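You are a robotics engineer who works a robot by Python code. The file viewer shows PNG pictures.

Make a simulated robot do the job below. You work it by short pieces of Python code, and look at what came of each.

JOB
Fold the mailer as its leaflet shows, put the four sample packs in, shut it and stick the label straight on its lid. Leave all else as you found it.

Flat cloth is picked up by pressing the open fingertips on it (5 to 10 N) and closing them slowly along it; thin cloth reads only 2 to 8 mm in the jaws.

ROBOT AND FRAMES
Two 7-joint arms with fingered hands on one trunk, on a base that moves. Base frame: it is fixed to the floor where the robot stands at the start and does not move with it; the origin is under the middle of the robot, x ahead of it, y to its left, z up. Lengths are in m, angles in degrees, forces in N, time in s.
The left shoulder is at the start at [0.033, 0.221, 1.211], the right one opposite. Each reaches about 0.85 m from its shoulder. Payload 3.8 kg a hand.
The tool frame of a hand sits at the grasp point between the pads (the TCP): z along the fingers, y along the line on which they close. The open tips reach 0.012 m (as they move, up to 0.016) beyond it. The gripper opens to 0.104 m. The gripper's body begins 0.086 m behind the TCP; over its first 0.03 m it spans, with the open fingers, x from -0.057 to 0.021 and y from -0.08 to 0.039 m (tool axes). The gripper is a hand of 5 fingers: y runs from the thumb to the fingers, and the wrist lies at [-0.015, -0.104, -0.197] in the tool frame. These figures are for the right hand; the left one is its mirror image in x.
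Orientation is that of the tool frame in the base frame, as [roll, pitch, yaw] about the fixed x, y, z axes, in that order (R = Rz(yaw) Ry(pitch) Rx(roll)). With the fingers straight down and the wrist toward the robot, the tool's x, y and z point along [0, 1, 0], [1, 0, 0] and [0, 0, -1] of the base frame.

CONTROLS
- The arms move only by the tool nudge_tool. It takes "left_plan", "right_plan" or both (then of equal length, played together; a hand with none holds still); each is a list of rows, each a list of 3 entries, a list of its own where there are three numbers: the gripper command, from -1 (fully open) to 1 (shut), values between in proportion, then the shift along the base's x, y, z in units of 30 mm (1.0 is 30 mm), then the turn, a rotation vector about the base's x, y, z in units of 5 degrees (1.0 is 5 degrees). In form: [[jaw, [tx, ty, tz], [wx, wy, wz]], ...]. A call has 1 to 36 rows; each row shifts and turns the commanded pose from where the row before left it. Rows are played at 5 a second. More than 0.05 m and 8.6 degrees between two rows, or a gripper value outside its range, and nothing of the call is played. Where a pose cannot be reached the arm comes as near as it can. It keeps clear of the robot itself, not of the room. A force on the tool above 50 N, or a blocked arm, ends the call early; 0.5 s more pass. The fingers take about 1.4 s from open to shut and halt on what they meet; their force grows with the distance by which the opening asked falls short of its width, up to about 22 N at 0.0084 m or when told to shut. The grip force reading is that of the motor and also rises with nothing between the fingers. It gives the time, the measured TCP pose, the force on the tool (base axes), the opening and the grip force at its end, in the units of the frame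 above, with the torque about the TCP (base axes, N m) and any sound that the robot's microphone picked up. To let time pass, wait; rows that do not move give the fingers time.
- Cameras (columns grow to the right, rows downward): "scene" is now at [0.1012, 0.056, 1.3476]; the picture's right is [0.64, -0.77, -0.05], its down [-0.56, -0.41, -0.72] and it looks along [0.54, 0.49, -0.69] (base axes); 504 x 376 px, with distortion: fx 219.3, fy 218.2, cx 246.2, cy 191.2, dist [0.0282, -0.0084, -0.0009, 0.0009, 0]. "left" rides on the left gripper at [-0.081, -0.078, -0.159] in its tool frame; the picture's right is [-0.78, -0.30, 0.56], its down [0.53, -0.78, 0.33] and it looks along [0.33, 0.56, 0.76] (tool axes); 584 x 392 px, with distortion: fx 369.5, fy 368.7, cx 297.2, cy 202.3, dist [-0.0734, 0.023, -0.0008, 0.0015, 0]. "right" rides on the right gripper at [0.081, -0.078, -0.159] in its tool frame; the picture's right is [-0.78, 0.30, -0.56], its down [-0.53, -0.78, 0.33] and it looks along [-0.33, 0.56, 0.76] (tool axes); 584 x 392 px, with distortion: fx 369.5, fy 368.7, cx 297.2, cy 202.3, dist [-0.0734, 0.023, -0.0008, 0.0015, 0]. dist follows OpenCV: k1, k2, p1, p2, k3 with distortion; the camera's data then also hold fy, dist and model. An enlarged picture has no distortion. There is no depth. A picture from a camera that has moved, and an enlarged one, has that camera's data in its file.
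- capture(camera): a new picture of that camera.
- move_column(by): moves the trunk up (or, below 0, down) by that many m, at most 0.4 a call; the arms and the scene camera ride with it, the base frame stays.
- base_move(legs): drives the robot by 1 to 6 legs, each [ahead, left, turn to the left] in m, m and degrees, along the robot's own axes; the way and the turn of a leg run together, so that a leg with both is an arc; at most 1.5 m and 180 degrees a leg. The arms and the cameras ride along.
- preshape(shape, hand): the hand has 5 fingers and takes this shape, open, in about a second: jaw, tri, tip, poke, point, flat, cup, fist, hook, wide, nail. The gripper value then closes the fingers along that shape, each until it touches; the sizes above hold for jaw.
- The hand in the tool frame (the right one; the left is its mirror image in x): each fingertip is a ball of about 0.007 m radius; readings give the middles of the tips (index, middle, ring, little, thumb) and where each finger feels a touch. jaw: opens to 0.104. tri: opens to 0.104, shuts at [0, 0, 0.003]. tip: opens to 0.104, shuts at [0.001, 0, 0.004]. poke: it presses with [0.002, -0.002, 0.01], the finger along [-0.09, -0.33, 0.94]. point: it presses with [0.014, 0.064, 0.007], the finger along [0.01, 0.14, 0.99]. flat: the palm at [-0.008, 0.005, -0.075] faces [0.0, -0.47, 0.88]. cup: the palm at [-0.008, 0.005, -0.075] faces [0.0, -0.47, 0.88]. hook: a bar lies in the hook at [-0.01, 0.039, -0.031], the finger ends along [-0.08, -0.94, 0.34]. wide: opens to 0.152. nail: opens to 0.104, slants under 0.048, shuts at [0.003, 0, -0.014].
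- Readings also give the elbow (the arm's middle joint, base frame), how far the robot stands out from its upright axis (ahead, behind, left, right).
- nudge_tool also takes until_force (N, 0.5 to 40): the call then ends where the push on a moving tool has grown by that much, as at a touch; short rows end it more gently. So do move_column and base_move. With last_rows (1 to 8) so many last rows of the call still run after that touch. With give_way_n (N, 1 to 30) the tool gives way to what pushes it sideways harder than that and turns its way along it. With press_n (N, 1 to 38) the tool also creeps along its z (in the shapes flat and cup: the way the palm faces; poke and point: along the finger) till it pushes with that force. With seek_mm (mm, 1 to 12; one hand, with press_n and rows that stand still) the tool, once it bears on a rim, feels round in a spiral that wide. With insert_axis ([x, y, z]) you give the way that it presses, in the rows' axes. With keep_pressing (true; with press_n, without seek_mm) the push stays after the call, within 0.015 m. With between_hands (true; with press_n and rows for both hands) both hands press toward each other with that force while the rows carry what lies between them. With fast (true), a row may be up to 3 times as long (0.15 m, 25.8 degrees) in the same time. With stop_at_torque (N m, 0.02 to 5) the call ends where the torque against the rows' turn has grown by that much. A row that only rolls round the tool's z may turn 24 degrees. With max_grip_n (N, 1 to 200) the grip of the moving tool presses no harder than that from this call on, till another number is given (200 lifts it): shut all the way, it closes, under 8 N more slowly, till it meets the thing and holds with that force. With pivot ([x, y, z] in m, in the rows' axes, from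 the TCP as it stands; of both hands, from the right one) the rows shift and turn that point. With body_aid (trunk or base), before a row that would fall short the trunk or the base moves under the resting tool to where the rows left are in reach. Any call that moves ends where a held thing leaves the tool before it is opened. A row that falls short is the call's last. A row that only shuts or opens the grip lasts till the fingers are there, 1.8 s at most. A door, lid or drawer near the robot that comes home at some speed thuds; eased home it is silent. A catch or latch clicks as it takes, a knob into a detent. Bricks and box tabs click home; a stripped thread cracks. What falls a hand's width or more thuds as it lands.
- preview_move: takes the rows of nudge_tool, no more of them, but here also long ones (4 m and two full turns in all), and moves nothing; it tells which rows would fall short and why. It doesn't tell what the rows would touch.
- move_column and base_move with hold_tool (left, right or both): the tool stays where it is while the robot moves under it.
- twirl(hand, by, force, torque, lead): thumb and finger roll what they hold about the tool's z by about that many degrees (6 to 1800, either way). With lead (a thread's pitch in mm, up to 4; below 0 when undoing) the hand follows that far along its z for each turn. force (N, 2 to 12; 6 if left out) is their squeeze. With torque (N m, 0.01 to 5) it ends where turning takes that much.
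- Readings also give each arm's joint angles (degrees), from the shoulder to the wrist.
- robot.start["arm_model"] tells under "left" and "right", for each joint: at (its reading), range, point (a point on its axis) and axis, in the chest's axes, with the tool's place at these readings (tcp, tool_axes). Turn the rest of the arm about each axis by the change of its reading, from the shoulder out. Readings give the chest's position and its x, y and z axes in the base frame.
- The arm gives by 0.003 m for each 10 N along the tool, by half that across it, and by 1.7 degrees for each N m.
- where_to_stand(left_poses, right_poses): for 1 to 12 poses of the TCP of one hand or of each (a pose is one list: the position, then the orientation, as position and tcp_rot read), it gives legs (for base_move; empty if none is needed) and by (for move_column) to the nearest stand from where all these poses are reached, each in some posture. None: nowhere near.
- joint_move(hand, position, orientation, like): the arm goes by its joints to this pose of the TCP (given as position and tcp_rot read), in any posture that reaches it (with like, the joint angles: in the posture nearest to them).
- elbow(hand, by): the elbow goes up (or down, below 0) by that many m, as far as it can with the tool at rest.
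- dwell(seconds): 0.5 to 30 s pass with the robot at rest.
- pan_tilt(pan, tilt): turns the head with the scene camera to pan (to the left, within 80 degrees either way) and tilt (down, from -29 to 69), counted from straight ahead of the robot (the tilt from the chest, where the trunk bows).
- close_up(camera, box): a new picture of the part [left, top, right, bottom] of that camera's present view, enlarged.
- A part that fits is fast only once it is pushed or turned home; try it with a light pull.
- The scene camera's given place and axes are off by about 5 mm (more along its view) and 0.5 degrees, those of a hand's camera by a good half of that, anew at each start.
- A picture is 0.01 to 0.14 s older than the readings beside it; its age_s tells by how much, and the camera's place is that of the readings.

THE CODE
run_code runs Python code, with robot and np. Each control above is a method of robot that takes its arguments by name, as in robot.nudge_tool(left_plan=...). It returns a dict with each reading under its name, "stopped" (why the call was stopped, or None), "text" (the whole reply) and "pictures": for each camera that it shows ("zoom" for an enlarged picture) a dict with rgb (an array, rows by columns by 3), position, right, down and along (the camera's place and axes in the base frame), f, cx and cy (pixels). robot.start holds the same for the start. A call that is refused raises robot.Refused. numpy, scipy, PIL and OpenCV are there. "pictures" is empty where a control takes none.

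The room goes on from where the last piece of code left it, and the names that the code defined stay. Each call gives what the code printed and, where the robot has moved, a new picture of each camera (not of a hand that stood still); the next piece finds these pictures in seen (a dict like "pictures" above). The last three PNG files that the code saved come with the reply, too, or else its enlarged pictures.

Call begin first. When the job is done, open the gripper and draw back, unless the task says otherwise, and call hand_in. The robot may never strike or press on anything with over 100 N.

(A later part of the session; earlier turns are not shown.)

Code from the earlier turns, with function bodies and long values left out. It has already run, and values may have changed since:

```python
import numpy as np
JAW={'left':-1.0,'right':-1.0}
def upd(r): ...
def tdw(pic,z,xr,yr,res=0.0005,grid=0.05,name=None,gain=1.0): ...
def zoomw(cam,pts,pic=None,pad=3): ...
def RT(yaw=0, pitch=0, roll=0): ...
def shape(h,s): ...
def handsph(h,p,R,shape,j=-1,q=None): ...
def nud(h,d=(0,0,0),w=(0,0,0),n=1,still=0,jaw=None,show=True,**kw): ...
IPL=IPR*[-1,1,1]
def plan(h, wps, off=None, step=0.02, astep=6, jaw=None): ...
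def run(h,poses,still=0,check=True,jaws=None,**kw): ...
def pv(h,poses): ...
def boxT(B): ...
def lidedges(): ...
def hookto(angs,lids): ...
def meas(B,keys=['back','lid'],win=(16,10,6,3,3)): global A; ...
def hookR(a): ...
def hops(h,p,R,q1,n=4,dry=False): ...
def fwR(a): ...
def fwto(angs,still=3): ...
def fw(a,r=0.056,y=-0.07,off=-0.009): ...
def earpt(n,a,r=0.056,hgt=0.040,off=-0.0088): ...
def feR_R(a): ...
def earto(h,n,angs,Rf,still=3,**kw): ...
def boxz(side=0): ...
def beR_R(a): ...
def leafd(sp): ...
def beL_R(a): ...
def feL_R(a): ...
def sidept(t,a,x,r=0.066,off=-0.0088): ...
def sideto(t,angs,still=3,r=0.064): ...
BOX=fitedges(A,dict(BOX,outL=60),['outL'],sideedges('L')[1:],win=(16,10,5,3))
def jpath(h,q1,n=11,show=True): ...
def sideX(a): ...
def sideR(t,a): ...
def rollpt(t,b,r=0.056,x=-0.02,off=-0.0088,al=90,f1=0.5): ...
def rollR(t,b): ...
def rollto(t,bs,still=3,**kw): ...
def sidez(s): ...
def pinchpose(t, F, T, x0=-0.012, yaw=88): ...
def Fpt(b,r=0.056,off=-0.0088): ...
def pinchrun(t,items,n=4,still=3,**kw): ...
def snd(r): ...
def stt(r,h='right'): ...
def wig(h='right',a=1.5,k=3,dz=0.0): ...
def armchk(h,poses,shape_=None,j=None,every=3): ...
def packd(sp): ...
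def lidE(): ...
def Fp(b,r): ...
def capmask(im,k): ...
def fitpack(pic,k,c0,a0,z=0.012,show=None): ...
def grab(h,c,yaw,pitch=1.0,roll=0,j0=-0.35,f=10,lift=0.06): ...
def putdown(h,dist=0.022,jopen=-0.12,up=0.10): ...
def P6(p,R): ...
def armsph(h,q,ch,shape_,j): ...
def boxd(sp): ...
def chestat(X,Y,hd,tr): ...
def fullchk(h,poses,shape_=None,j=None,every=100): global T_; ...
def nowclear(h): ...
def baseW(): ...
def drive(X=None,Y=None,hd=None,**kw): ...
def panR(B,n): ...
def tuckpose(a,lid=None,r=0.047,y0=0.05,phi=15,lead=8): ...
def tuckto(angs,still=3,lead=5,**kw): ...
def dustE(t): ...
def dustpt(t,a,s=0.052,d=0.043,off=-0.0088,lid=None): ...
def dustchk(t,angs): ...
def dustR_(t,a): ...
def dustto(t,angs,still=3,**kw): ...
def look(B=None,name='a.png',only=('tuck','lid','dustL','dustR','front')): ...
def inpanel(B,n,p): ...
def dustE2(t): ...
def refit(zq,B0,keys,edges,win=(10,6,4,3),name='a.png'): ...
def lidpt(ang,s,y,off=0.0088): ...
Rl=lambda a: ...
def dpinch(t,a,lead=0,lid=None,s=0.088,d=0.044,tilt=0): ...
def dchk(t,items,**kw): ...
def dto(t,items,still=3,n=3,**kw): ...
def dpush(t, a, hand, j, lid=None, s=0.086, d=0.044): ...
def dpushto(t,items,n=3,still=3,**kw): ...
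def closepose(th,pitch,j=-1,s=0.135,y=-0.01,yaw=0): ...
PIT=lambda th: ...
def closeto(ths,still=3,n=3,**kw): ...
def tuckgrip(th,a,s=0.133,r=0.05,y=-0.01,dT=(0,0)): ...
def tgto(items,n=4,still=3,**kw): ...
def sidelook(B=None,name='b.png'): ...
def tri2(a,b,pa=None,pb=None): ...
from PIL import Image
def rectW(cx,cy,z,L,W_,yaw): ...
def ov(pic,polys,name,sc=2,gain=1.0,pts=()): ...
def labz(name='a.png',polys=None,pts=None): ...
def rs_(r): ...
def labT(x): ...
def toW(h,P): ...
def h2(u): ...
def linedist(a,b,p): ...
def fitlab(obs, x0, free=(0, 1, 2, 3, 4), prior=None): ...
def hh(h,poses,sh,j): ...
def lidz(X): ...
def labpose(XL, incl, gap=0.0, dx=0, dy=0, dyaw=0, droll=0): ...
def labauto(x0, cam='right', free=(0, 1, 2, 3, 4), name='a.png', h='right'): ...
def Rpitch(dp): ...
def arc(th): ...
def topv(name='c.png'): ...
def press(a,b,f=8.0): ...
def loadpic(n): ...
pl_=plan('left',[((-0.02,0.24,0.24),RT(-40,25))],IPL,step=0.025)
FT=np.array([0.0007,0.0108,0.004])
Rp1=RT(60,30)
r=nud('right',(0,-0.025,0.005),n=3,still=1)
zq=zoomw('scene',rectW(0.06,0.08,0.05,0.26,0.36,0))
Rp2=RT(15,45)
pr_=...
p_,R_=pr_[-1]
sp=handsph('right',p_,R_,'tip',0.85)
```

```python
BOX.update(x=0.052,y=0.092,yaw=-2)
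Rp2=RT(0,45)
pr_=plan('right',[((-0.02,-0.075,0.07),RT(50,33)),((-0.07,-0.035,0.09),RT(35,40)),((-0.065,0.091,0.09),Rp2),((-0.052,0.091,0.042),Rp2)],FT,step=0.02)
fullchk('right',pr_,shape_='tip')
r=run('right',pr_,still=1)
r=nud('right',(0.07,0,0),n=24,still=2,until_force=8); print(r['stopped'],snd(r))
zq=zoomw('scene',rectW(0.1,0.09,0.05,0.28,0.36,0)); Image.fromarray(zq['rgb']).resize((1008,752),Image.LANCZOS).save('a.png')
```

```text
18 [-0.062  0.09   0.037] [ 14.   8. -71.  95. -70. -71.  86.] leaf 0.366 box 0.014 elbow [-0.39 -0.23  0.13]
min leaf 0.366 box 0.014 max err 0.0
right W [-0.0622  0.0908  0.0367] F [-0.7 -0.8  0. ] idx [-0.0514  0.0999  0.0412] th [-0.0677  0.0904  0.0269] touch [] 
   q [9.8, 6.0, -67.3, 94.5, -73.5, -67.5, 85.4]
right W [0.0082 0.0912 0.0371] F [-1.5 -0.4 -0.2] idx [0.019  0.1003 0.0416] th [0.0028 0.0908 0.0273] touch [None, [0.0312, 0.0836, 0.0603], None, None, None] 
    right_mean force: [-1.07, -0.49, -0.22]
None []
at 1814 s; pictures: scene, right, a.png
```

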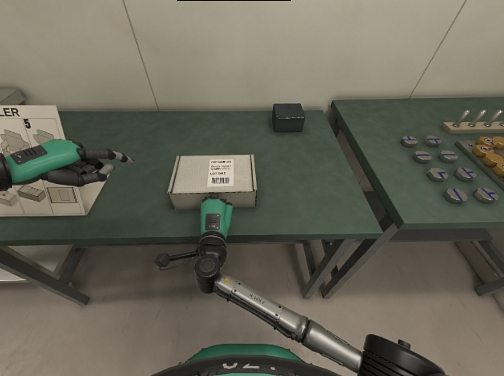

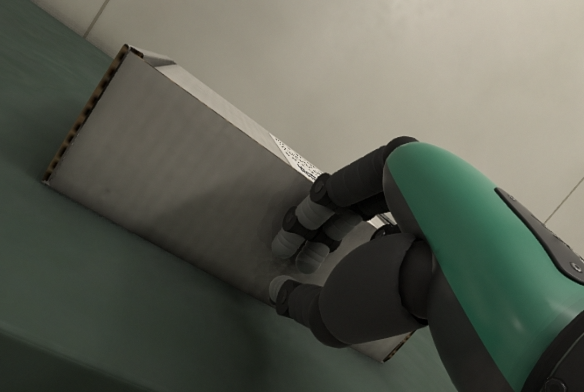

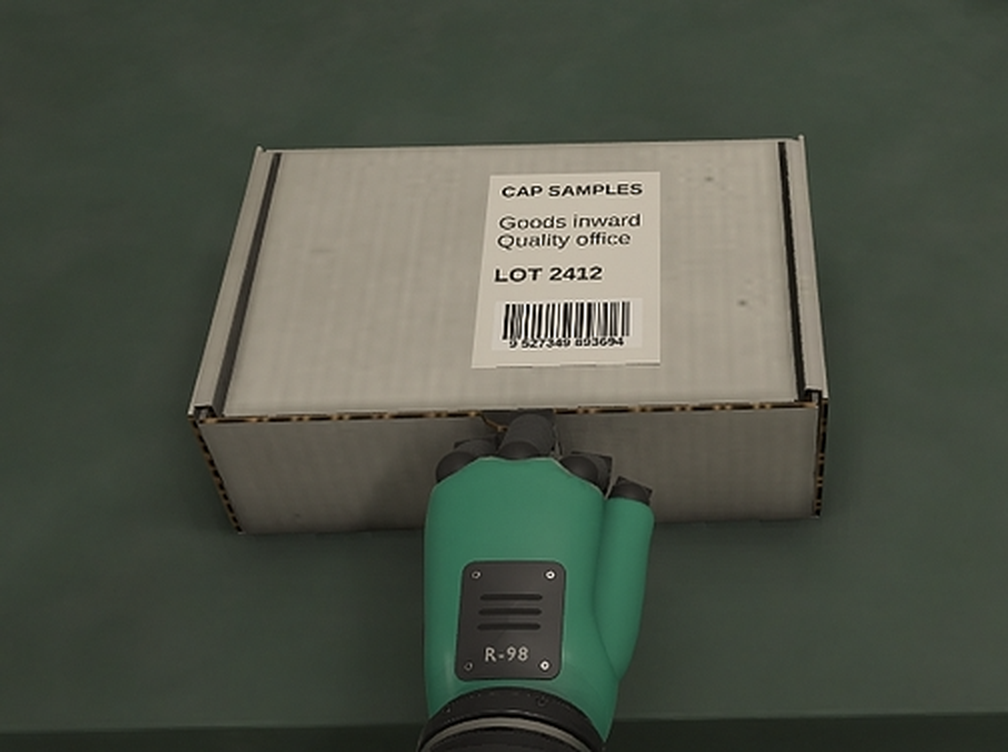

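```python
r=nud('right',(-0.008,0,0),n=2,show=False); r=nud('right',(0,0.014,0),n=2,show=False)
r=nud('right',(0.06,0,0),n=20,still=2,until_force=8); print(r['stopped'],snd(r))
r=nud('right',(-0.04,0,0.01),n=4,show=False)
pr_=plan('right',[((0.0,0.04,0.12),RT(5,45)),((0.0,-0.12,0.17),RT(10,45)),((0.0,-0.2,0.18),RT(10,45))],FT,step=0.025)
BOX.update(x=0.165,y=0.092,yaw=0); fullchk('right',pr_,shape_='tip')
r=run('right',pr_,still=2)
zq=zoomw('scene',rectW(0.165,0.09,0.05,0.26,0.34,0)); Image.fromarray(zq['rgb']).resize((1008,752),Image.LANCZOS).save('a.png')
tdw(zq,0.0795,(0.05,0.28),(-0.06,0.25),res=0.0003,grid=0.02,name='b.png')
```

```text
right W [0.0605 0.104  0.0387] F [-0.9  0.7 -0.6] idx [0.0713 0.113  0.0432] th [0.0551 0.1036 0.0289] touch [None, [0.082, 0.0962, 0.0606], None, None, None] 
    right_mean force: [-0.77, -0.58, -0.1]
None []
   14 [-0.01  -0.203  0.175] [  5.  75. -36. 135. -37. -43.  98.] leaf 0.658 box 0.203 elbow [-0.42 -0.5   0.32]
min leaf 0.337 box 0.051 max err 0.0
right W [-0.0098 -0.2027  0.1746] F [-0.1 -1.3 -0.4] idx [-0.0007 -0.1919  0.179 ] th [-0.0151 -0.2041  0.1648] touch [] 
    right_mean force: [-0.28, 0.04, 0.56]
   q [4.0, 74.3, -34.4, 135.5, -35.8, -43.0, 97.3]
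at 1825 s; pictures: scene, right, a.png, b.png
```

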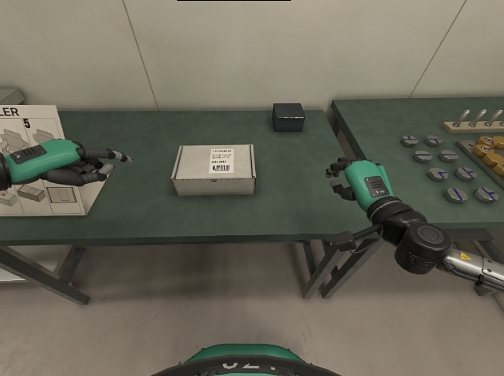

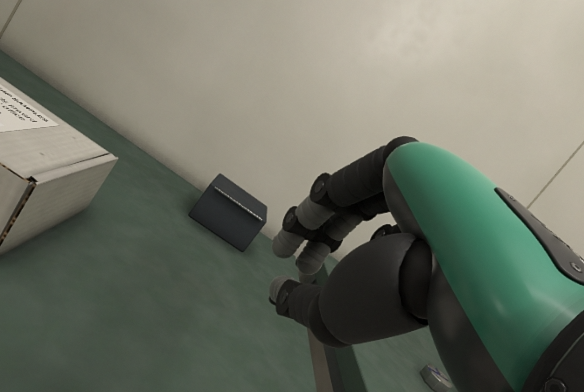

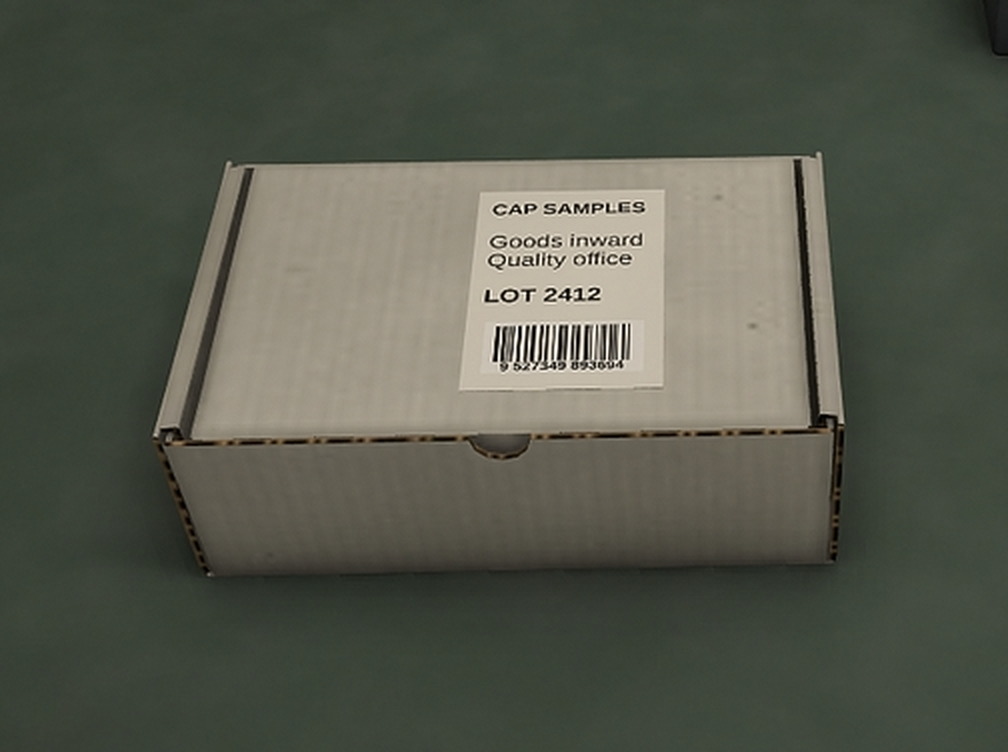

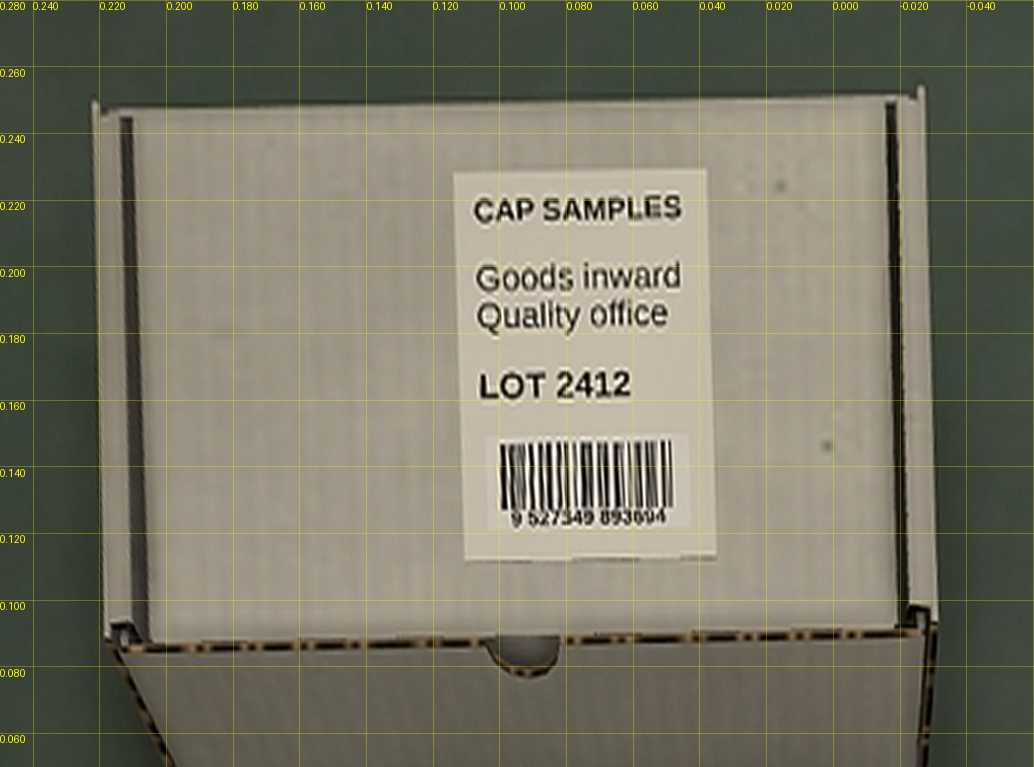

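```python
r=shape('right','jaw'); r=shape('left','jaw')
r=upd(robot.nudge_tool(left_plan=[[-1,[0,0,0],[0,0,0]]],right_plan=[[-1,[0,0,0],[0,0,0]]],max_grip_n=200)); JAW.update(left=-1,right=-1)
print(r['left_opening'],r['right_opening'])
r=drive(-0.58,0.0)
r=upd(robot.pan_tilt(pan=3,tilt=38))
r=upd(robot.dwell(seconds=10)); print(snd(r))
ps=robot.capture(camera='scene')['pictures']['scene']; Image.fromarray(ps['rgb']).resize((1008,752),Image.LANCZOS).save('s.png')
zq=zoomw('scene',rectW(0.167,0.095,0.05,0.24,0.32,0)); Image.fromarray(zq['rgb']).resize((1008,752),Image.LANCZOS).save('a.png')
```

```text
0.0983 0.103
drive None [-0.5787  0.0015 -0.35  ] L [-0.1567  0.2869  0.2134] R [-0.1113 -0.2031  0.1741] []
[]
at 1840 s; pictures: scene, right, left, s.png, a.png
```

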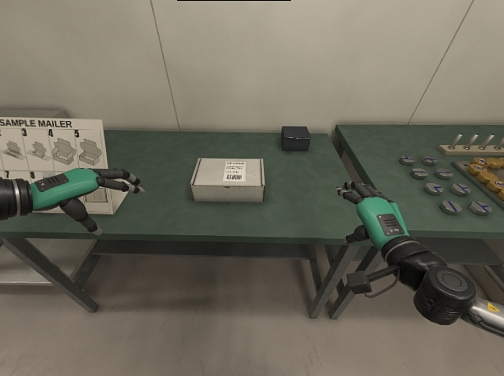

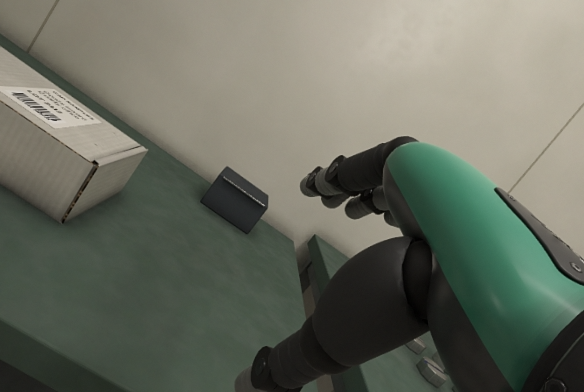

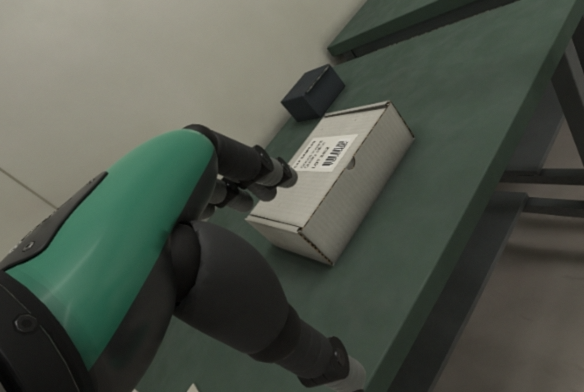

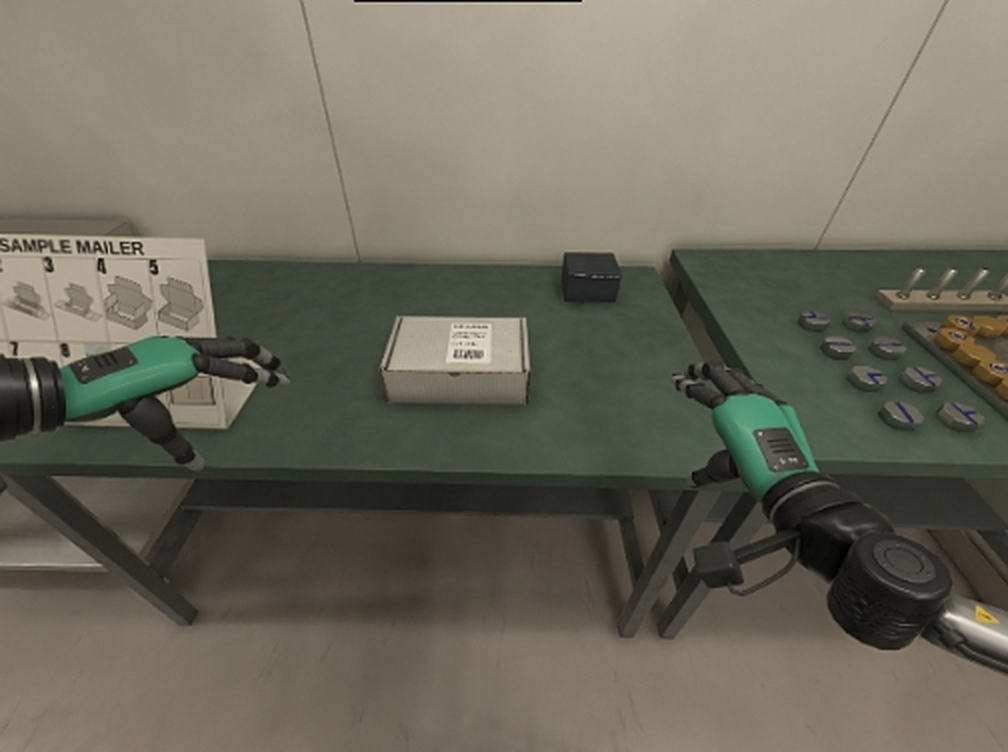

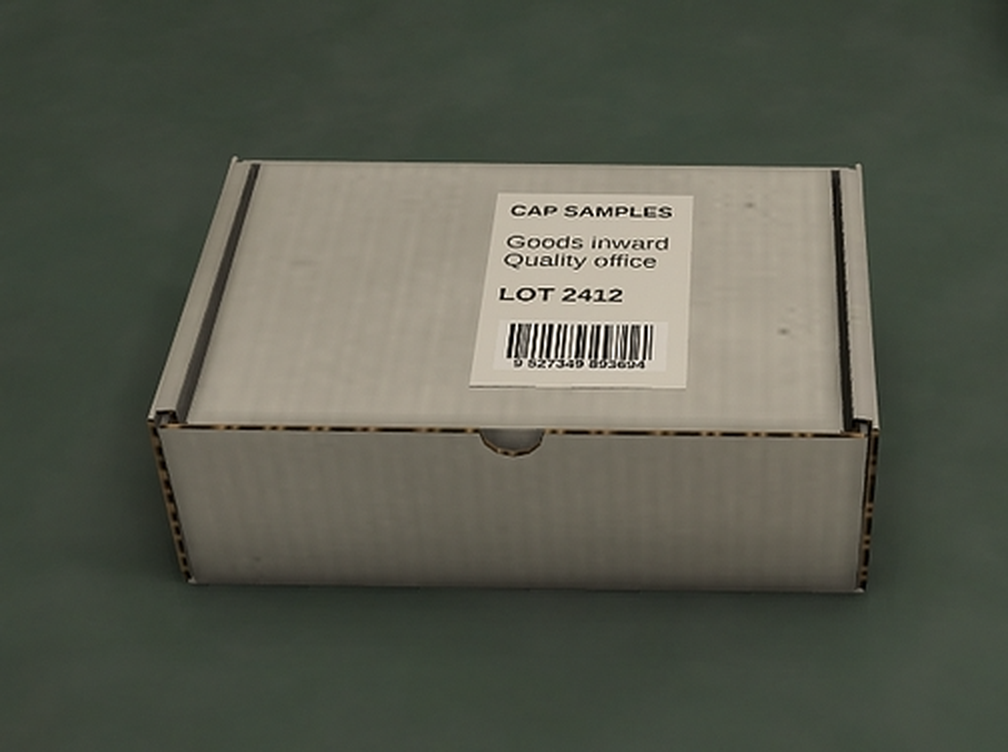

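Request:
hand_in()

```text
Handed in.
```

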